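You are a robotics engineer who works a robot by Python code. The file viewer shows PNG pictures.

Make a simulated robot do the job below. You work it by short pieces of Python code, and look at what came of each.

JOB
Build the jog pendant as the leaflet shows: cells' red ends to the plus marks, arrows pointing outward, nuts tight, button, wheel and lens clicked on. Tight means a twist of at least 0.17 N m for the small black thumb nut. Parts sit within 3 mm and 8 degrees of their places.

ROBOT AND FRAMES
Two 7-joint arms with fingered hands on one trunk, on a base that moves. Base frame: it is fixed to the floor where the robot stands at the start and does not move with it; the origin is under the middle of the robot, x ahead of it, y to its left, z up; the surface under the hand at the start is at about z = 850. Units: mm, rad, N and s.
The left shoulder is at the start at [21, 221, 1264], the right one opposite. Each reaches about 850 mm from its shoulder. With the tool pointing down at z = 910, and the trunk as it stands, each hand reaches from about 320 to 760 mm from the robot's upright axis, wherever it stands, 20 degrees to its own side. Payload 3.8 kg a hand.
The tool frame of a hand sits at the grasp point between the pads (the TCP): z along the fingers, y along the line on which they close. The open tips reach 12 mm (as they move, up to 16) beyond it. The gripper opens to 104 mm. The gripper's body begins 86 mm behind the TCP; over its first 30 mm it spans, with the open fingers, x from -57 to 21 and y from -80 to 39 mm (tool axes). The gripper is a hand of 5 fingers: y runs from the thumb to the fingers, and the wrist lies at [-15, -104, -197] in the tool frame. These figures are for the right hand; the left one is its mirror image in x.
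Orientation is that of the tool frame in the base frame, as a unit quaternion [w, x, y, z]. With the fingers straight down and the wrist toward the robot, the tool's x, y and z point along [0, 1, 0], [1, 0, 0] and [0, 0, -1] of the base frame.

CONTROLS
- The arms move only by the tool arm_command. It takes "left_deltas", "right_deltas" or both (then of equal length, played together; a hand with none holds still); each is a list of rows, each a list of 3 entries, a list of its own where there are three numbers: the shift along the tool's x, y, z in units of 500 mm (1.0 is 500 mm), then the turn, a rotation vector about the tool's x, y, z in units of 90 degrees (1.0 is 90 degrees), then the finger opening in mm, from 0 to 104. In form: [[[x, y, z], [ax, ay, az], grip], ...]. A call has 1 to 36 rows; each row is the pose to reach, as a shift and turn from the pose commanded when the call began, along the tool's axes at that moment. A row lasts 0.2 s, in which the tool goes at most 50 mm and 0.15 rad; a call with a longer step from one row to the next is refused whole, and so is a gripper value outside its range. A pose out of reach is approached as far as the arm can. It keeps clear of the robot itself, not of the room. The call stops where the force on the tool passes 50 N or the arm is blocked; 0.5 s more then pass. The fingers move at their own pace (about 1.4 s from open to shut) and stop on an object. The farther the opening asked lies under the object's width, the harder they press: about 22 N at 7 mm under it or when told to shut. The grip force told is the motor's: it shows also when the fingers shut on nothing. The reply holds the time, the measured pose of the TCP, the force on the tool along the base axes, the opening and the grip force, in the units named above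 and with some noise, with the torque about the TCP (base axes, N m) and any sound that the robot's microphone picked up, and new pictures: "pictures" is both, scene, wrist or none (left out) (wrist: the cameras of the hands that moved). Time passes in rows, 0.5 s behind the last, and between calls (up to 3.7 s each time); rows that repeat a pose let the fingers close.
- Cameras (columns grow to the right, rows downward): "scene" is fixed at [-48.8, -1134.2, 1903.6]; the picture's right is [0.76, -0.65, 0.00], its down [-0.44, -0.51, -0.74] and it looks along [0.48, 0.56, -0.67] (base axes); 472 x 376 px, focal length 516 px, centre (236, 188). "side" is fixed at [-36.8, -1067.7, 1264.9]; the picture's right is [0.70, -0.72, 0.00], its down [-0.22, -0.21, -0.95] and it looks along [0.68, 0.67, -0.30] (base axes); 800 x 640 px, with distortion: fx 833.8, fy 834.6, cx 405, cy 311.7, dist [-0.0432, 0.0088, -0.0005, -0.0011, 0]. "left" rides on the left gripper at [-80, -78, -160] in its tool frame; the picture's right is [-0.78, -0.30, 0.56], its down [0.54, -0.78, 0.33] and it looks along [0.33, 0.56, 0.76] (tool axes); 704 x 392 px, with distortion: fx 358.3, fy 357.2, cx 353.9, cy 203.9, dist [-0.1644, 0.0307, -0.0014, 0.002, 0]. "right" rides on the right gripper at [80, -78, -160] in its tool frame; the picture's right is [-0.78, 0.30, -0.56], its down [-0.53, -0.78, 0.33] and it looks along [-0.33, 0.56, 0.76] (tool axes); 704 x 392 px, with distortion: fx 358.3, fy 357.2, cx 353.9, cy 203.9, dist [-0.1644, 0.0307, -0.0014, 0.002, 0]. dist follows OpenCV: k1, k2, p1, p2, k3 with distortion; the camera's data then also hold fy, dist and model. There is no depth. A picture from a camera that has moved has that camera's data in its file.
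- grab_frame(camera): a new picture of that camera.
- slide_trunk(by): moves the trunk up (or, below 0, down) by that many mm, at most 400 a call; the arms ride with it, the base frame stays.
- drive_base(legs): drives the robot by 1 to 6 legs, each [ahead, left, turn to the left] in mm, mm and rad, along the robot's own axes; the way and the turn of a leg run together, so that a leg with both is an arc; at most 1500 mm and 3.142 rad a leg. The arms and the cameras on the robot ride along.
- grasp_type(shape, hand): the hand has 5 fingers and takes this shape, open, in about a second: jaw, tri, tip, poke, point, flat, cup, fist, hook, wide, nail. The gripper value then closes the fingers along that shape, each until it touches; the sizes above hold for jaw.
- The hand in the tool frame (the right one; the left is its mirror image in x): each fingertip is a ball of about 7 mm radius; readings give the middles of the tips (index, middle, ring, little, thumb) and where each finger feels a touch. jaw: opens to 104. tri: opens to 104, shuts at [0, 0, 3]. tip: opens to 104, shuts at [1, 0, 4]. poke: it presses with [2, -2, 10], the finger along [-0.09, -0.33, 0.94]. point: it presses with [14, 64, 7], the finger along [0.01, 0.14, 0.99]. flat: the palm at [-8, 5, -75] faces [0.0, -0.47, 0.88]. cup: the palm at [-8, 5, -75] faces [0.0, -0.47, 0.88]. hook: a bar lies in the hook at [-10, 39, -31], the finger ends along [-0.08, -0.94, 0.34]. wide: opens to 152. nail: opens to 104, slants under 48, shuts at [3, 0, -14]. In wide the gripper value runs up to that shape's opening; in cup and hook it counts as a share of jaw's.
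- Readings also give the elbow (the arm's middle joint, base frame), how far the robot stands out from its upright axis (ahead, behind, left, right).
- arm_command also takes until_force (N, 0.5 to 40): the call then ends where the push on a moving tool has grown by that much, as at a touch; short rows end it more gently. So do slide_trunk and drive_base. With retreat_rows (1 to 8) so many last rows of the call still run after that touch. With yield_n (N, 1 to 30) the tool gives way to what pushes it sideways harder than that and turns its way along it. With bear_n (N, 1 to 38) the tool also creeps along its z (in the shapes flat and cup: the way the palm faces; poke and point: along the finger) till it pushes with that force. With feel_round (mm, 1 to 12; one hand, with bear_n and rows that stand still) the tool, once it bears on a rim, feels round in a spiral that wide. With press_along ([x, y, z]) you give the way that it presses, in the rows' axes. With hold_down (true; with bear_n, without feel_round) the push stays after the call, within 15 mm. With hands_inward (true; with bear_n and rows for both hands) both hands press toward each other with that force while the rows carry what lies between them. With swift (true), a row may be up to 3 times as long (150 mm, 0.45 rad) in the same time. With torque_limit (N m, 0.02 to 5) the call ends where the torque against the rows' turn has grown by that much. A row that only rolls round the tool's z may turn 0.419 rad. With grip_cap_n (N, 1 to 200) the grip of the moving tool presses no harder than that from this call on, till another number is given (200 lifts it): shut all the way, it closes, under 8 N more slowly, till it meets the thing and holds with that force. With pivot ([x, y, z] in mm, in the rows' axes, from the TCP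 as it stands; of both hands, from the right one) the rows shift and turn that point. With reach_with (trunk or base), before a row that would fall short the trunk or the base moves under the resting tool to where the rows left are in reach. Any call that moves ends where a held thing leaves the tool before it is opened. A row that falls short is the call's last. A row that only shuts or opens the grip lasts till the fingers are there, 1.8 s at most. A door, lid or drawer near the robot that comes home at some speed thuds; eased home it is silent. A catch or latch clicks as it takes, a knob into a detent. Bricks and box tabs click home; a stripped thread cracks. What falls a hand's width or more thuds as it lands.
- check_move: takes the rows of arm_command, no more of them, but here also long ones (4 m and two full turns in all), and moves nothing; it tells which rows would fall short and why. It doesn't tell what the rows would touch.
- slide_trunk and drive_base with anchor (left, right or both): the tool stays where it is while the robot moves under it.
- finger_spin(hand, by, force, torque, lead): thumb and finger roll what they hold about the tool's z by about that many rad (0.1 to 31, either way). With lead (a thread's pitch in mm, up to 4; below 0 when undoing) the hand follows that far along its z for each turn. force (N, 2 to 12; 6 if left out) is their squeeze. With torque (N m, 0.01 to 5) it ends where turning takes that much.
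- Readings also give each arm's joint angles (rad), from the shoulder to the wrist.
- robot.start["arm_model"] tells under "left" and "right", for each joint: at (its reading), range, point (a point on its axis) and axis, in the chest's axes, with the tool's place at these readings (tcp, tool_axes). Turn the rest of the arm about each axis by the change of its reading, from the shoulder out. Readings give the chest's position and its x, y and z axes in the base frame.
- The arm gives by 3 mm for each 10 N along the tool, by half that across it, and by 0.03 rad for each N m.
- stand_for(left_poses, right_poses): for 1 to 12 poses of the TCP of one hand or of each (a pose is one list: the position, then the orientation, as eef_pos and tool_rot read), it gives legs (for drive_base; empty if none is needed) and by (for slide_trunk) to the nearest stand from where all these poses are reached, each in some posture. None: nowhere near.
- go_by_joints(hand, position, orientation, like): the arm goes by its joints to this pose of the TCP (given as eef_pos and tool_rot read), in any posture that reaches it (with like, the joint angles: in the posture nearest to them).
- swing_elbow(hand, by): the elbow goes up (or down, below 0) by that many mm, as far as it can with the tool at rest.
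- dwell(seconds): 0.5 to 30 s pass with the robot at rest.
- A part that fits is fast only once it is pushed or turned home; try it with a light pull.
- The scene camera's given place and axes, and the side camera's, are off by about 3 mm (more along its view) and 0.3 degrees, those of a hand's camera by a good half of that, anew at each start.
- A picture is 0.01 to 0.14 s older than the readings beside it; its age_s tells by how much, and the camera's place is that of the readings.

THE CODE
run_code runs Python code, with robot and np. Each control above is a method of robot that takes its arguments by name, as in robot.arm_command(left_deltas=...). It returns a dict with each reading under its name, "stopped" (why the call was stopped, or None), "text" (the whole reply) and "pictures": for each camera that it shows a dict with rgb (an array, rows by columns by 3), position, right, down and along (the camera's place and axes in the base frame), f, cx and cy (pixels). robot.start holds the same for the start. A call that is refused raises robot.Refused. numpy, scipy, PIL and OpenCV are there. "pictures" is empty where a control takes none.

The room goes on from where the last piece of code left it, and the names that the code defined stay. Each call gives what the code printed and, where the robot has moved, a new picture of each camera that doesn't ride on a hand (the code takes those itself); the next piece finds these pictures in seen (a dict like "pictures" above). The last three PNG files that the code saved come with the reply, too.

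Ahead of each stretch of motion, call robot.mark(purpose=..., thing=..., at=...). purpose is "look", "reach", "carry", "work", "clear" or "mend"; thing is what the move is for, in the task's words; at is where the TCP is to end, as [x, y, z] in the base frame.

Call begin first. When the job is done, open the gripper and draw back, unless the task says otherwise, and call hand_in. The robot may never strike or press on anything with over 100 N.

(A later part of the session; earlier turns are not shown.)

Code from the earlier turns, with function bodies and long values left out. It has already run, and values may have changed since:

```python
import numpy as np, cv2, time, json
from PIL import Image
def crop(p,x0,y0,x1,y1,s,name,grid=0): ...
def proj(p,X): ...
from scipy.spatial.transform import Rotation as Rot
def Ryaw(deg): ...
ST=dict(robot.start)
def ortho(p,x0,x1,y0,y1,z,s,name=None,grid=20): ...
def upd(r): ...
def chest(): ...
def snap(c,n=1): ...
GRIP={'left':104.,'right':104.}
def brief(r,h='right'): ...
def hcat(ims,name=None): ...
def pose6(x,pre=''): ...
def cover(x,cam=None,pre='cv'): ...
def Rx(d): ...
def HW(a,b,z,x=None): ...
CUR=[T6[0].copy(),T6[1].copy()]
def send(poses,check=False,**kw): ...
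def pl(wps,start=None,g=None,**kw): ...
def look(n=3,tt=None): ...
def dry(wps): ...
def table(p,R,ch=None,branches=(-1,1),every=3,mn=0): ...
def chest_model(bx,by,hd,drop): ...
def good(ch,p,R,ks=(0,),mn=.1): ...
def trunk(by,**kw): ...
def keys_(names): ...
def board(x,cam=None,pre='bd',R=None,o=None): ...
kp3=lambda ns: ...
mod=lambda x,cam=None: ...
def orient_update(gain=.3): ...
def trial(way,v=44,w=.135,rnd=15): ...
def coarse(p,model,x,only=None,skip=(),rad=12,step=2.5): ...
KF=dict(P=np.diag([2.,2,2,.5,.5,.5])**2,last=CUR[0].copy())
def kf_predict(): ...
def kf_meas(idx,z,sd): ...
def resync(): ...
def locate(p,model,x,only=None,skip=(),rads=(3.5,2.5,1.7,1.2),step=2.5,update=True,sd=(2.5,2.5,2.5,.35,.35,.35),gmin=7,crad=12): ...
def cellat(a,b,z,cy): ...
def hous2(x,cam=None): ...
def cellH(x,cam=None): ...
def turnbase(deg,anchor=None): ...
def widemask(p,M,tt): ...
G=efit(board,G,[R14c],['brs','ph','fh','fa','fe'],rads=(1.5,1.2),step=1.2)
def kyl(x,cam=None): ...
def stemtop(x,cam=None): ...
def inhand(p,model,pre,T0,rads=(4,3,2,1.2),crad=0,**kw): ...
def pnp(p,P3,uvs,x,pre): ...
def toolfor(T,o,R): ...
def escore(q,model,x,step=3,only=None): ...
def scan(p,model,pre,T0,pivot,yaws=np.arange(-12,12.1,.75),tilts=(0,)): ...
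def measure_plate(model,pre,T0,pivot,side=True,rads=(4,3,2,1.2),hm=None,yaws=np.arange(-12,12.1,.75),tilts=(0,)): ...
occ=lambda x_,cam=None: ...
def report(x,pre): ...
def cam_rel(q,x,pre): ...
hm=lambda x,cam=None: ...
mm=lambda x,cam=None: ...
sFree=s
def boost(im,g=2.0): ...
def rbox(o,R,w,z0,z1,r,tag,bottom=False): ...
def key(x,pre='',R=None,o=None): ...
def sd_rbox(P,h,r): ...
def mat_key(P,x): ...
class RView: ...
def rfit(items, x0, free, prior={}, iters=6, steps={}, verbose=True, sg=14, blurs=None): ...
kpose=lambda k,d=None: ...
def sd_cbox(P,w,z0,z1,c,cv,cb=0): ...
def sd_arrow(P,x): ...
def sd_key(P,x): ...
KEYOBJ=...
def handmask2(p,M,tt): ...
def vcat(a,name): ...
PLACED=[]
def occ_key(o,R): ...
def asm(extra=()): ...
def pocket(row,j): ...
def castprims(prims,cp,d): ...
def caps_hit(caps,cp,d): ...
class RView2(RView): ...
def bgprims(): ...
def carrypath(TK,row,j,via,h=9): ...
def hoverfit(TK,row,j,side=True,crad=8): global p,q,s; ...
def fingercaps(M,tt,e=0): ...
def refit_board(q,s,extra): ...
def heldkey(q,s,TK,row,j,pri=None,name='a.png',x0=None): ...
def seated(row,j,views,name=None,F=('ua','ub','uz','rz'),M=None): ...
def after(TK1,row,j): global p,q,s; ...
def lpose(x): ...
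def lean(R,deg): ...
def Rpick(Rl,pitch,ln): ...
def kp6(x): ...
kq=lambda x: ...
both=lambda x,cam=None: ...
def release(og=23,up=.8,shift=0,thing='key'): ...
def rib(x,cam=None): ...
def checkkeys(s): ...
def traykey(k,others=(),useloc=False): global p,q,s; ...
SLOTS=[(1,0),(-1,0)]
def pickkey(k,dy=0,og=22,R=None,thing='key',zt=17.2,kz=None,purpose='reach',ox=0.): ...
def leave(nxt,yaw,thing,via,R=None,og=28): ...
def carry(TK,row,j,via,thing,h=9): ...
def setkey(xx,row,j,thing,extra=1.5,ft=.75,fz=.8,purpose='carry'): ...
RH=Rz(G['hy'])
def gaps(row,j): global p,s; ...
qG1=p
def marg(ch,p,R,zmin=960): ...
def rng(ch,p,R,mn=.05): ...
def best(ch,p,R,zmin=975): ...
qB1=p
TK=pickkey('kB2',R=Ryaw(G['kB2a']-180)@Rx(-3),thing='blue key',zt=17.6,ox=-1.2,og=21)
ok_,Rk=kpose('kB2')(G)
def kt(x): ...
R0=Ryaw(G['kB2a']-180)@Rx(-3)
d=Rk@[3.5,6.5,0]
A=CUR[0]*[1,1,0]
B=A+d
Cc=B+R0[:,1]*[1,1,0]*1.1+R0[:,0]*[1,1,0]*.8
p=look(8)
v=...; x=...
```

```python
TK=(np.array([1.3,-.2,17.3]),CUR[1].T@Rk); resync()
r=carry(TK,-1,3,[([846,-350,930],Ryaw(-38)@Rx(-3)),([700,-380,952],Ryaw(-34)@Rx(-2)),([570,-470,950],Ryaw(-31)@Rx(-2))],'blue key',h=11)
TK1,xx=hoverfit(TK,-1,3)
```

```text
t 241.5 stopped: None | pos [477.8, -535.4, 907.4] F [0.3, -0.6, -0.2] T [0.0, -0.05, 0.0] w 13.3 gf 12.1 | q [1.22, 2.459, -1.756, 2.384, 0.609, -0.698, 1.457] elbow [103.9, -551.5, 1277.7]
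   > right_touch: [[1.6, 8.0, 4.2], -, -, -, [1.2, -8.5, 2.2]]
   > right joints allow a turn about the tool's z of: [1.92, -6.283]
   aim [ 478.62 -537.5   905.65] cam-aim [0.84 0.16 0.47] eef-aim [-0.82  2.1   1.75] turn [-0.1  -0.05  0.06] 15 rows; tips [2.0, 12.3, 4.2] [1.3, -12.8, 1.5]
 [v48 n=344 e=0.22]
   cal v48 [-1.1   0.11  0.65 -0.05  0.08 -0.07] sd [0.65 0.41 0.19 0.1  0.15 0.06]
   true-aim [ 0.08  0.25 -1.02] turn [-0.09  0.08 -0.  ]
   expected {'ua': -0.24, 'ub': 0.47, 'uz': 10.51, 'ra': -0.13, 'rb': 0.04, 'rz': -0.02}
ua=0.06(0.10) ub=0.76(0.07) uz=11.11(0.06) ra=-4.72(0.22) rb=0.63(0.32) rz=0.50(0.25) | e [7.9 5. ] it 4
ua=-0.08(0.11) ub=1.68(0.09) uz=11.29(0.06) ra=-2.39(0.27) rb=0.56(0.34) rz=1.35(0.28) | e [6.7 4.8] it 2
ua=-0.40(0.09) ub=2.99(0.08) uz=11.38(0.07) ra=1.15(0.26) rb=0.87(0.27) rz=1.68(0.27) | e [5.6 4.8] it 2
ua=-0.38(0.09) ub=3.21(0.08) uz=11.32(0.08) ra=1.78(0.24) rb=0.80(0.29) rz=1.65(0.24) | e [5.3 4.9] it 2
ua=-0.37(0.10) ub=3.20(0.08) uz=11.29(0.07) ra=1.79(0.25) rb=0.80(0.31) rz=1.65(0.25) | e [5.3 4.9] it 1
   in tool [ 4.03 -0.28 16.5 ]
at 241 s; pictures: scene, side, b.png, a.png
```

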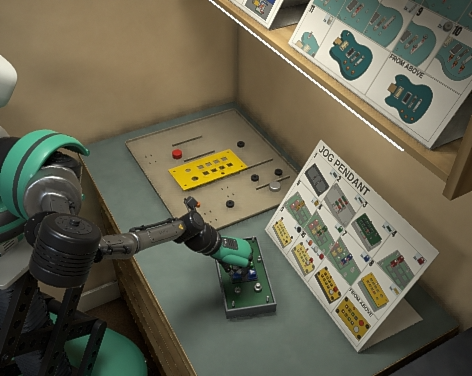

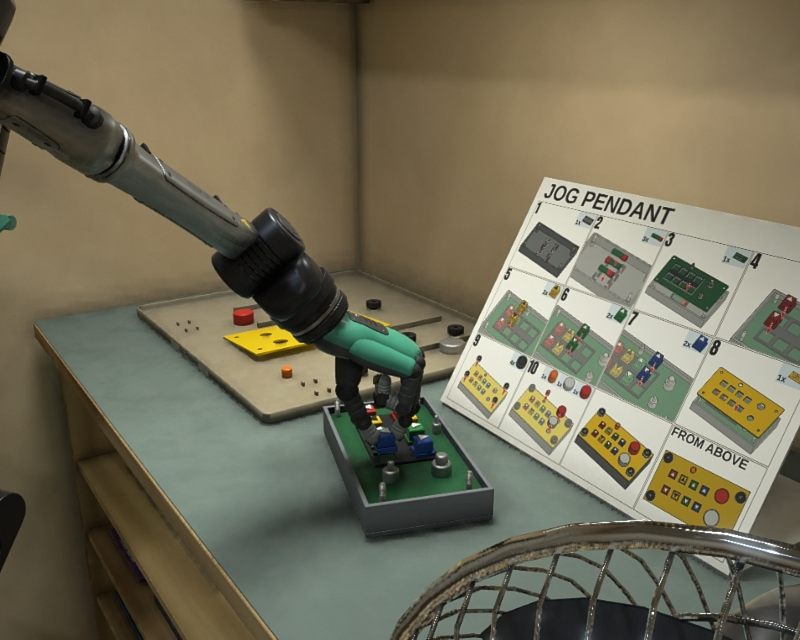

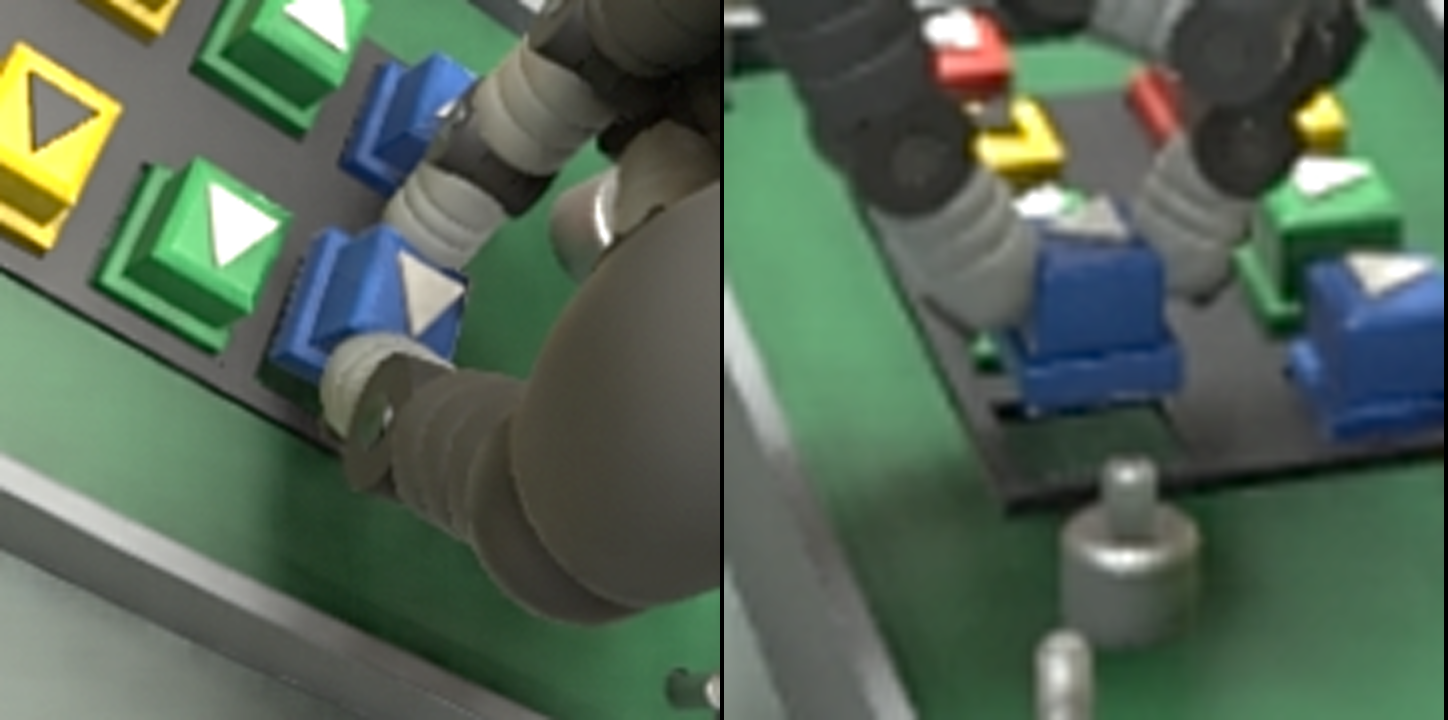

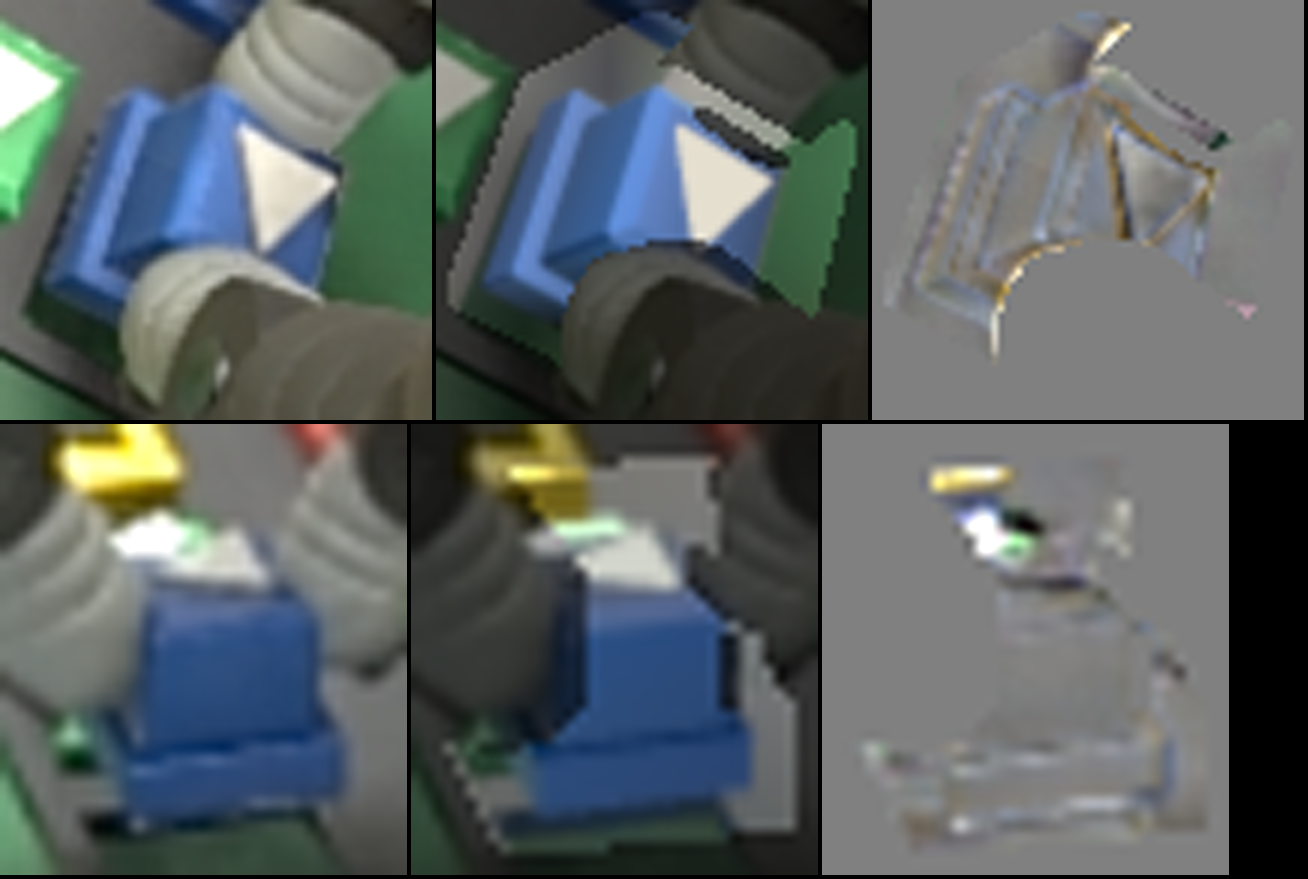

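```python
print(dry([(CUR[0]+RH@[.4,-3.2,-h],CUR[1]) for h in(3,6,9,12.5)]))
r,tp=setkey(xx,-1,3,'blue key',ft=.6,fz=.7,extra=1.0)
TK2,x2=after(TK1,-1,3)
```

```text
every row is in reach
t 243.7 stopped: stopped in row 7 (right hand): the force on the tool changed by as much as was asked; the commanded pose now lies on the row's line, as far along as the tool got | pos [477.6, -538.5, 894.5] F [-0.1, -0.5, 2.1] T [0.01, 0.02, -0.02] w 13.4 gf 11.8 | q [1.251, 2.436, -1.808, 2.382, 0.525, -0.742, 1.508] elbow [108.0, -553.8, 1268.6]
   > right_touch: [[1.8, 8.0, 4.2], -, -, -, [1.4, -7.6, 3.1]]
   > right joints allow a turn about the tool's z of: [1.92, -6.109]
   > stopped in row 7 (right hand): the force on the tool changed by as much as was asked; the commanded pose now lies on the row's line, as far along as the tool got
   aim [ 477.34 -539.5   892.93] cam-aim [ 0.02 -0.54  1.7 ] eef-aim [0.26 1.   1.57] turn [-0.33 -0.18  0.23] 7 rows; tips [2.0, 12.3, 4.2] [1.7, -12.2, 1.6]
   planned seat [ 477.34 -539.5   893.93]
 [v49 n=332 e=0.21]
   cal v49 [-1.22  1.2  -0.11  0.4   0.27 -0.06] sd [0.64 0.46 0.25 0.13 0.15 0.08]
   true-aim [ 0.21  0.14 -0.22] turn [-0.34 -0.29  0.17]
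   expected {'ua': 0.24, 'ub': 0.23, 'uz': 0.42, 'ra': 0.7, 'rb': -0.15, 'rz': 0.67}
ua=-0.47(0.09) ub=0.59(0.06) uz=1.05(0.04) ra=0.17(0.22) rb=1.31(0.30) rz=-1.53(0.24) | e [4.9 5.1] it 3
ua=-0.30(0.10) ub=0.55(0.07) uz=1.02(0.06) ra=0.01(0.24) rb=0.76(0.35) rz=-1.29(0.27) | e [4.8 5.4] it 2
ua=-0.30(0.10) ub=0.56(0.07) uz=1.02(0.05) ra=0.05(0.24) rb=0.74(0.35) rz=-1.25(0.27) | e [4.8 5.5] it 0
   in tool [ 4.34 -0.78 15.85]
at 244 s; pictures: scene, side, b.png, a.png
```

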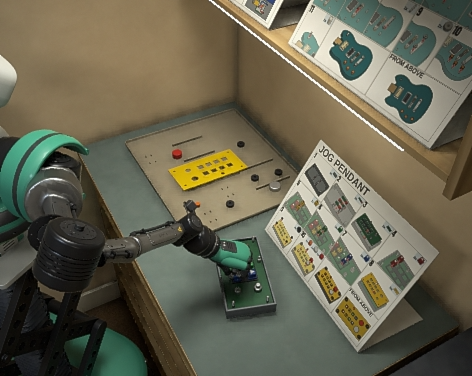

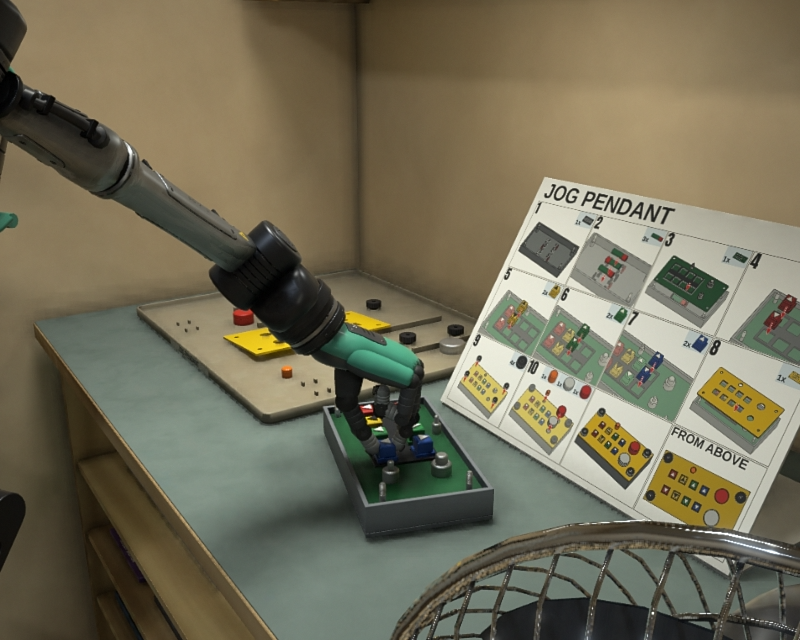

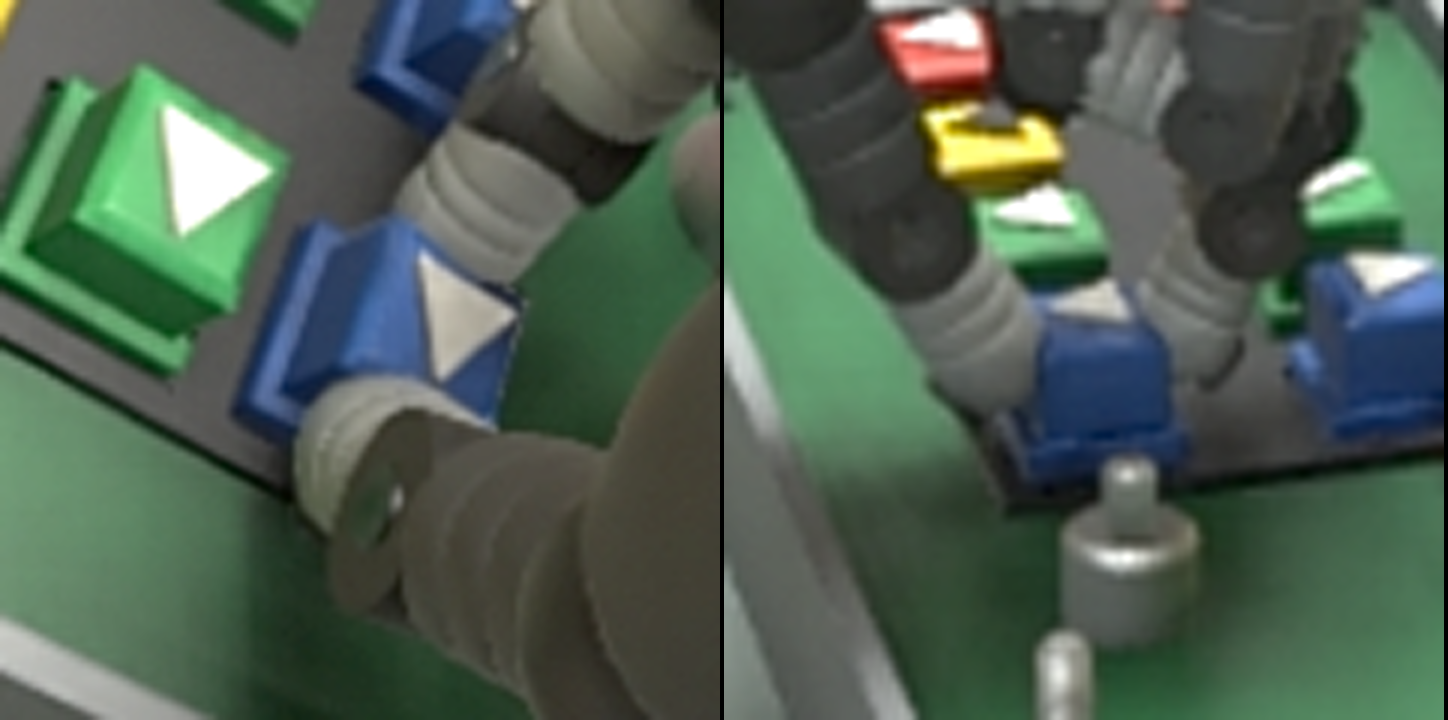

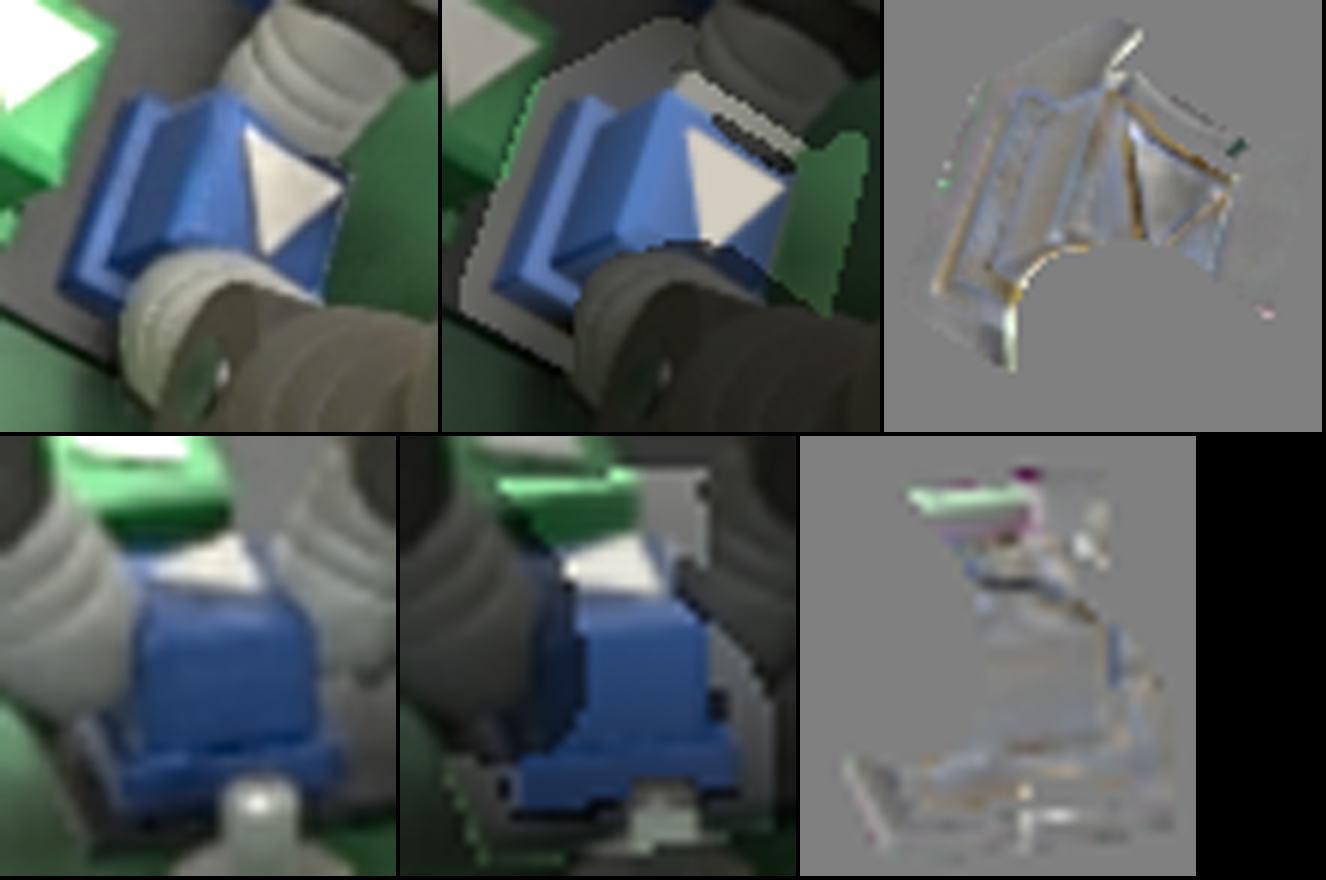

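```python
r=release(og=23,up=.2,thing='blue key')
assert not r.get('right_touch')
PLACED.append(pocket(-1,3)); SLOTS.append((-1,3))
P0=CUR[0].copy(); R0=CUR[1].copy()
robot.mark(purpose='reach',thing='yellow cover',at=[700,-150,880])
ps=[(P0+[0,0,5],R0,23),(P0+[0,0,14],R0,23),(P0+[0,0,28],R0,23)]
ps+=pl([(P0+[4,4,42],R0,28),([520,-490,945],-26,40)],start=(ps[-1][0],R0),g=28,v=30)
r=send(ps,check=True)
r=upd(robot.grasp_type(shape='nail',hand='right')); GRIP['right']=104; brief(r); print(r['right_fingertips'])
ps=pl([([610,-340,925],-12,24)],v=30,g=24)
r=send(ps,check=True); resync(); print(r['right_fingertips'])
p=look(8); s=snap('side',12); pN=p; sN=s; MN=(CUR[0].copy(),CUR[1].copy())
uv=proj(s,CUR[0]).astype(int)
crop(boost(s['rgb'],1.2),uv[0]-55,uv[1]-70,uv[0]+55,uv[1]+20,11,'b.png',10); crop(p,0,0,704,392,2,'a.png'); crop(s,310,380,470,500,5,'c.png'); checkkeys(s)
```

```text
t 245.4 stopped: None | pos [479.1, -538.0, 894.3] F [1.0, -0.7, 0.7] T [0.02, 0.0, 0.01] w 23.2 gf 0.2 | q [1.253, 2.431, -1.806, 2.379, 0.525, -0.744, 1.508] elbow [106.6, -552.2, 1268.3]
   > right joints allow a turn about the tool's z of: [1.92, -6.109]
   aim [ 477.55 -539.36  894.54] cam-aim [ 0.94 -0.11  0.37] eef-aim [ 1.55  1.36 -0.24] turn [-0.36 -0.21  0.16] 2 rows; tips [-0.1, 19.2, 4.0] [0.1, -18.4, 2.3]
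   touch None
t 247.9 stopped: None | pos [519.4, -489.4, 945.4] F [0.6, 0.4, -0.4] T [0.0, 0.01, 0.01] w 39.3 gf 0.0 | q [1.122, 2.356, -1.47, 2.388, 0.906, -0.794, 1.328] elbow [142.6, -554.9, 1291.3]
   > right joints allow a turn about the tool's z of: [1.92, -0.349]
   aim [ 520. -490.  945.] cam-aim [ 0.54 -0.08  0.24] eef-aim [-0.6  0.6  0.4] turn [-0.14 -0.12  0.27] 7 rows; tips [1.2, 26.9, 4.9] [-0.2, -27.6, 2.8]
t 248.8 stopped: None | pos [519.5, -488.9, 945.0] F [0.1, 0.1, -0.5] T [-0.02, -0.01, 0.02] w 94.7 gf 0.0 | q [1.122, 2.354, -1.47, 2.388, 0.904, -0.796, 1.33] elbow [142.6, -554.9, 1291.3]
[[0.4, 54.6, 3.5], [-9.1, -3.2, -47.8], [-24.9, -7.2, -55.8], [-36.4, -8.5, -62.2], [0.2, -58.2, 2.8]]
t 251.5 stopped: None | pos [610.3, -339.8, 925.1] F [-0.3, 0.1, -0.4] T [0.01, 0.01, 0.0] w 22.9 gf 0.0 | q [1.087, 1.784, -1.283, 2.264, 0.815, -1.073, 1.386] elbow [291.7, -563.2, 1216.8]
   > right joints allow a turn about the tool's z of: [1.92, -3.84]
   aim [ 610. -340.  925.] cam-aim [ 0.78 -0.84 -0.42] eef-aim [0.3 0.2 0.1] turn [-0.12  0.02  0.05] 8 rows; tips [3.2, 16.3, -13.6] [2.1, -20.5, -16.3]
[[3.2, 16.3, -13.6], [-9.1, -3.5, -47.7], [-24.9, -7.2, -55.8], [-36.4, -8.5, -62.2], [2.1, -20.5, -16.3]]
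ua=0.54(0.06) uz=0.96(0.04) rz=1.16(0.51) | e [11.5] it 3
ua=0.33(0.05) uz=1.08(0.04) rz=0.96(0.45) | e [11.2] it 3
ua=0.01(0.03) uz=0.37(0.03) rz=-0.60(0.28) | e [13.8] it 0
ua=0.63(0.04) uz=0.36(0.03) rz=0.49(0.36) | e [10.7] it 3
ua=0.21(0.06) uz=1.14(0.04) rz=-1.24(0.47) | e [8.3] it 2
ua=-0.42(0.05) uz=0.87(0.05) rz=0.86(0.45) | e [8.] it 3
ua=0.50(0.06) uz=0.72(0.03) rz=0.76(0.41) | e [6.9] it 3
ua=0.36(0.05) uz=0.98(0.04) rz=0.36(0.44) | e [6.5] it 3
at 251 s; pictures: scene, side, b.png, a.png, c.png
```

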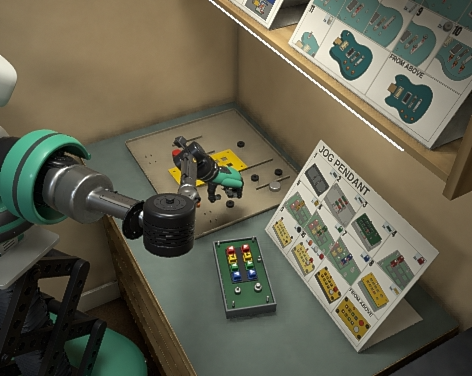

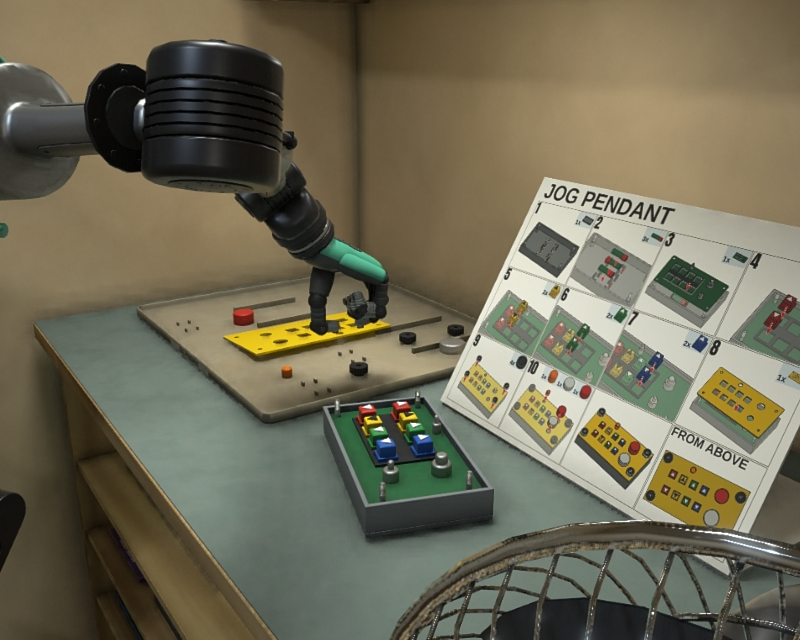

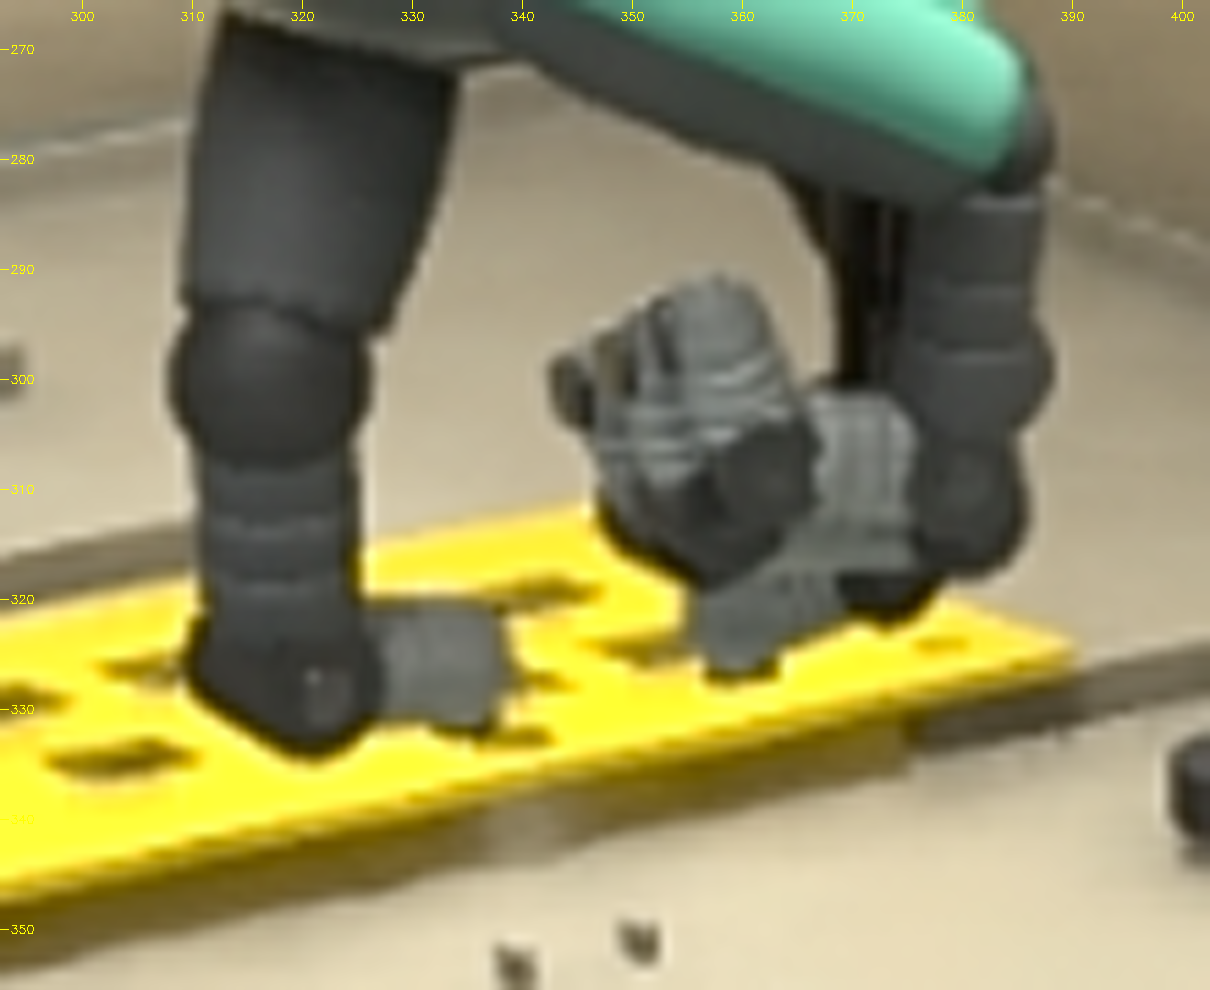

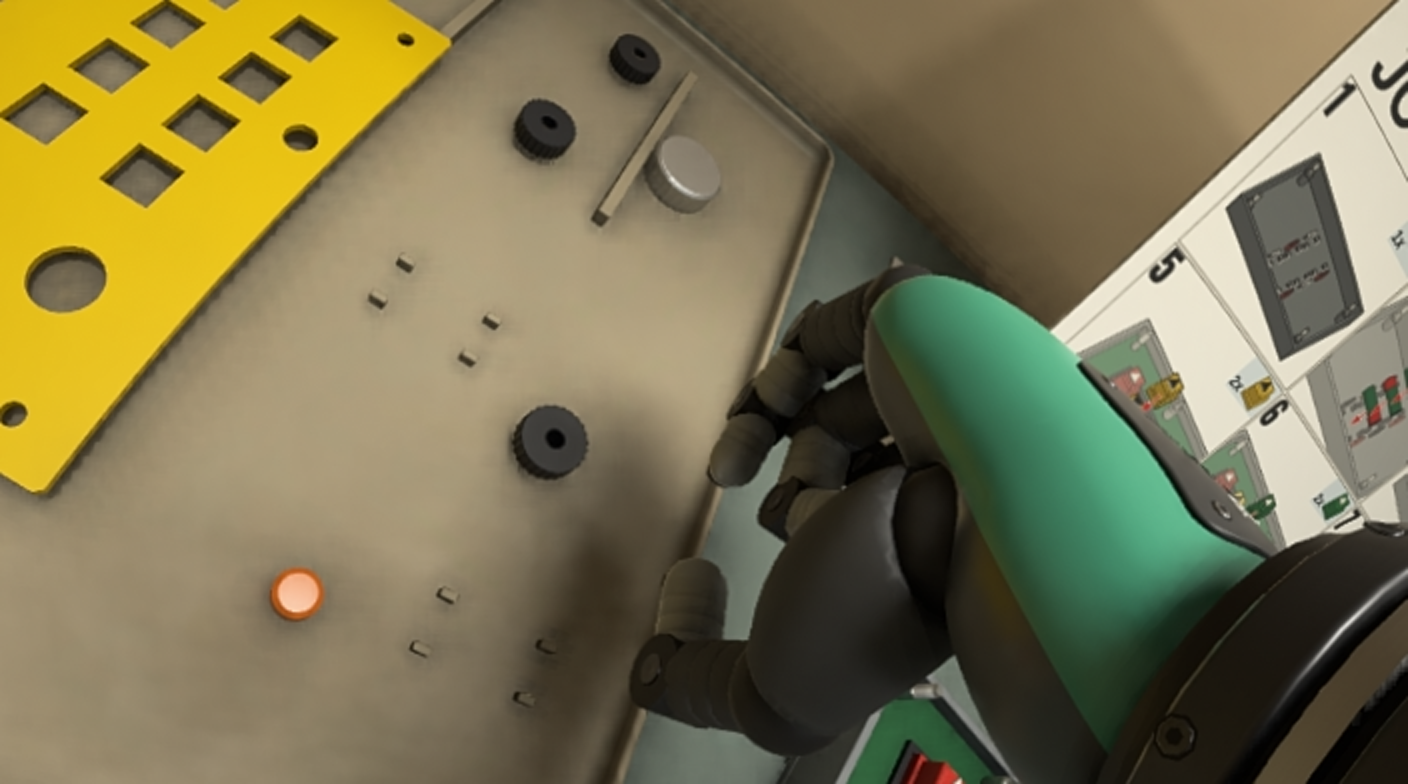

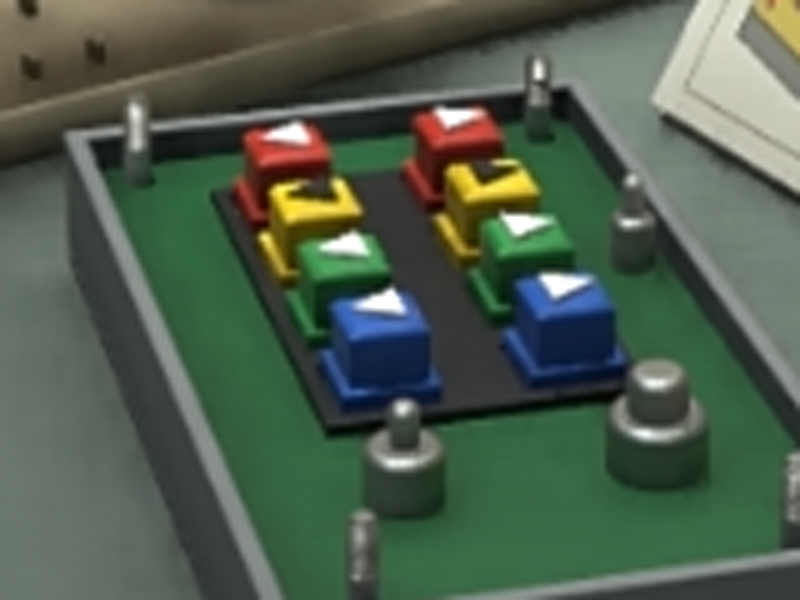

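```python
qN=locate(pN,cover,G,crad=8)
co,cR=pose6(G,'cv'); ch=chest()
CW=lambda a,b,z=0:co+cR@[a,b,z]
def Rcov(yaw_rel,R=cR): return R@Ryaw(yaw_rel)
for nm_,a,b,yr in[('tri thumb in hole',44,12,0),('tri b-16',44,-16,0),('diag1',0,-2,145),('diag2',0,-2,215),('diag3',0,-2,35),('end',19,93,90)]:
    for ln in([0,-15,15] if yr==0 else [0]):
        print(nm_,ln,'pick',rng(ch,CW(a,b),lean(Rcov(yr),ln)),' place',rng(ch,HW(a,b,905),lean(Rcov(yr,RH),ln)))
table(CW(44,12),Rcov(0),every=3)
hcat([ortho(qB1,720,900,-260,-160,864.5,5,grid=20),ortho(qG1,720,900,-260,-160,864.5,5,grid=20),ortho(sFree,720,900,-260,-160,864.5,5,grid=20)],'a.png');
```

```text
[v50 n=299 e=0.23]
   cal v50 [-0.37 -0.45  1.25  0.07  0.06 -0.13] sd [0.52 0.67 0.48 0.1  0.09 0.13]
   true-aim [ 1.2  -0.26 -0.8 ] turn [-0.11 -0.02  0.12]
tri thumb in hole 0 pick 96-140 m0.28 elz 1141-1218 | -  place 0-196 m0.36 elz 908-1394 | 64-168 m0.35 elz 1047-1398
tri thumb in hole -15 pick 108-140 m0.06 elz 1139-1157 | -  place 0-192 m0.34 elz 906-1398 | 52-168 m0.34 elz 1002-1398
tri thumb in hole 15 pick 92-108 m0.09 elz 1130-1171 | -  place 0-196 m0.42 elz 909-1383 | 76-188 m0.28 elz 1092-1390
tri b-16 0 pick 100-136 m0.24 elz 1153-1229 | -  place 0-196 m0.38 elz 909-1392 | 68-168 m0.29 elz 1063-1396
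tri b-16 -15 pick 112-140 m0.20 elz 1161-1196 | -  place 0-188 m0.35 elz 907-1400 | 59-172 m0.35 elz 1031-1400
tri b-16 15 pick - | -  place 0-196 m0.46 elz 911-1380 | 84-196 m0.24 elz 1125-1380
diag1 0 pick 0-119 m0.85 elz 936-1237 | 124-148 m0.21 elz 1249-1307  place 72-88 m0.19 elz 1096-1145 | 72-144 m0.49 elz 1096-1296
diag2 0 pick 4-128 m0.57 elz 1020-1204 | -  place 172-180 m0.08 elz 1346-1348 | 168-180 m0.14 elz 1344-1348
diag3 0 pick 0-136 m0.38 elz 971-1242 | -  place 0-196 m0.38 elz 909-1393 | 92-184 m0.19 elz 1164-1402
end 0 pick 0-132 m0.86 elz 968-1244 | -  place 20-196 m0.57 elz 951-1359 | 40-188 m0.56 elz 988-1365
 br -1 sw 96 m 0.06 [ 1.48  0.53 -1.69  0.98  1.21 -1.95  2.62] elbow [ 486. -293. 1141.]
 br -1 sw 108 m 0.15 [ 1.6   0.5  -1.93  0.98  1.4  -1.86  2.65] elbow [ 490. -286. 1165.]
 br -1 sw 120 m 0.24 [ 1.7   0.46 -2.16  0.98  1.59 -1.76  2.66] elbow [ 491. -275. 1187.]
 br -1 sw 132 m 0.19 [ 1.79  0.39 -2.38  0.98  1.78 -1.67  2.65] elbow [ 490. -260. 1207.]
 br -1 sw 312 m 0.03 [ 1.06 -0.37  0.77  0.98 -1.53 -1.8   1.72] elbow [ 386. -110. 1052.]
 br -1 sw 324 m 0.11 [ 0.99 -0.29  0.57  0.98 -1.33 -1.89  1.73] elbow [ 390. -128. 1035.]
 br -1 sw 336 m 0.03 [ 0.94 -0.2   0.38  0.98 -1.14 -1.98  1.76] elbow [ 395. -150. 1023.]
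 br 1 sw 96 m 0.06 [ 1.48  0.53 -1.69  0.98 -1.94  1.95 -0.52] elbow [ 486. -293. 1141.]
 br 1 sw 108 m 0.15 [ 1.6   0.5  -1.93  0.98 -1.74  1.86 -0.49] elbow [ 490. -286. 1165.]
 br 1 sw 120 m 0.24 [ 1.7   0.46 -2.16  0.98 -1.55  1.76 -0.48] elbow [ 491. -275. 1187.]
 br 1 sw 132 m 0.19 [ 1.79  0.39 -2.38  0.98 -1.36  1.67 -0.5 ] elbow [ 490. -260. 1207.]
 br 1 sw 228 m 0.03 [ 1.79 -0.37  2.37  0.98  0.25  1.3  -1.07] elbow [ 422.  -95. 1207.]
 br 1 sw 312 m 0.03 [ 1.06 -0.37  0.77  0.98  1.62  1.8  -1.42] elbow [ 386. -110. 1052.]
 br 1 sw 324 m 0.11 [ 0.99 -0.29  0.57  0.98  1.81  1.89 -1.41] elbow [ 390. -128. 1035.]
 br 1 sw 336 m 0.03 [ 0.94 -0.2   0.38  0.98  2.01  1.98 -1.38] elbow [ 395. -150. 1023.]
at 251 s; pictures: a.png
```

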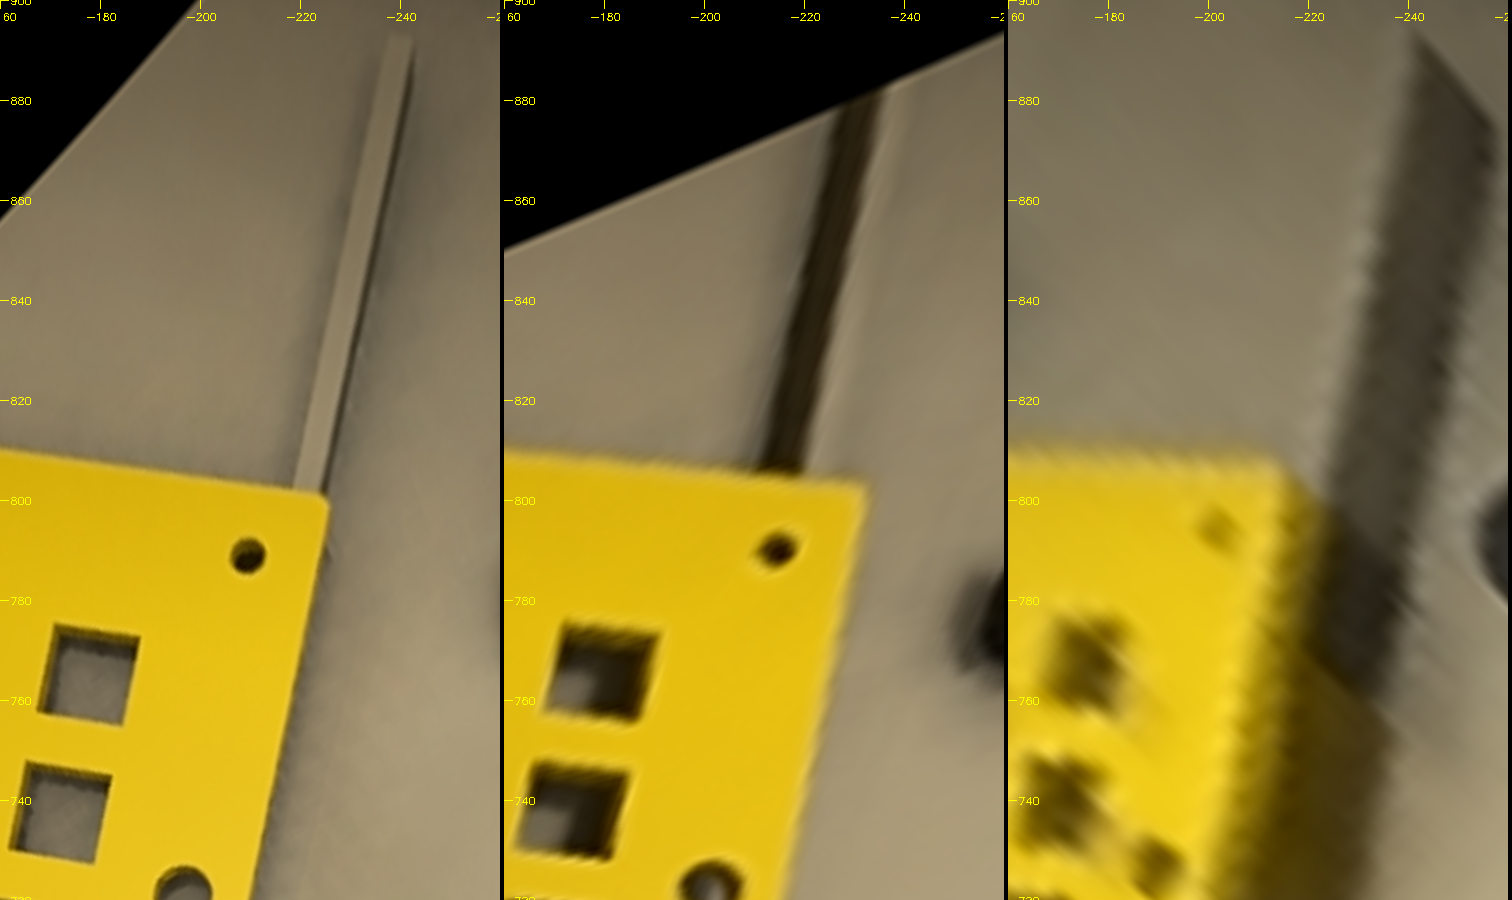

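```python
import inspect
from PIL import Image
s=snap('side',3); Image.fromarray(np.clip(s['rgb'],0,255).astype(np.uint8)).resize((1600,1280),Image.LANCZOS).save('side.png')
q=look(3); Image.fromarray(np.clip(q['rgb'],0,255).astype(np.uint8)).resize((1408,784),Image.LANCZOS).save('hand.png')
```

```text
at 251 s; pictures: side.png, hand.png
```

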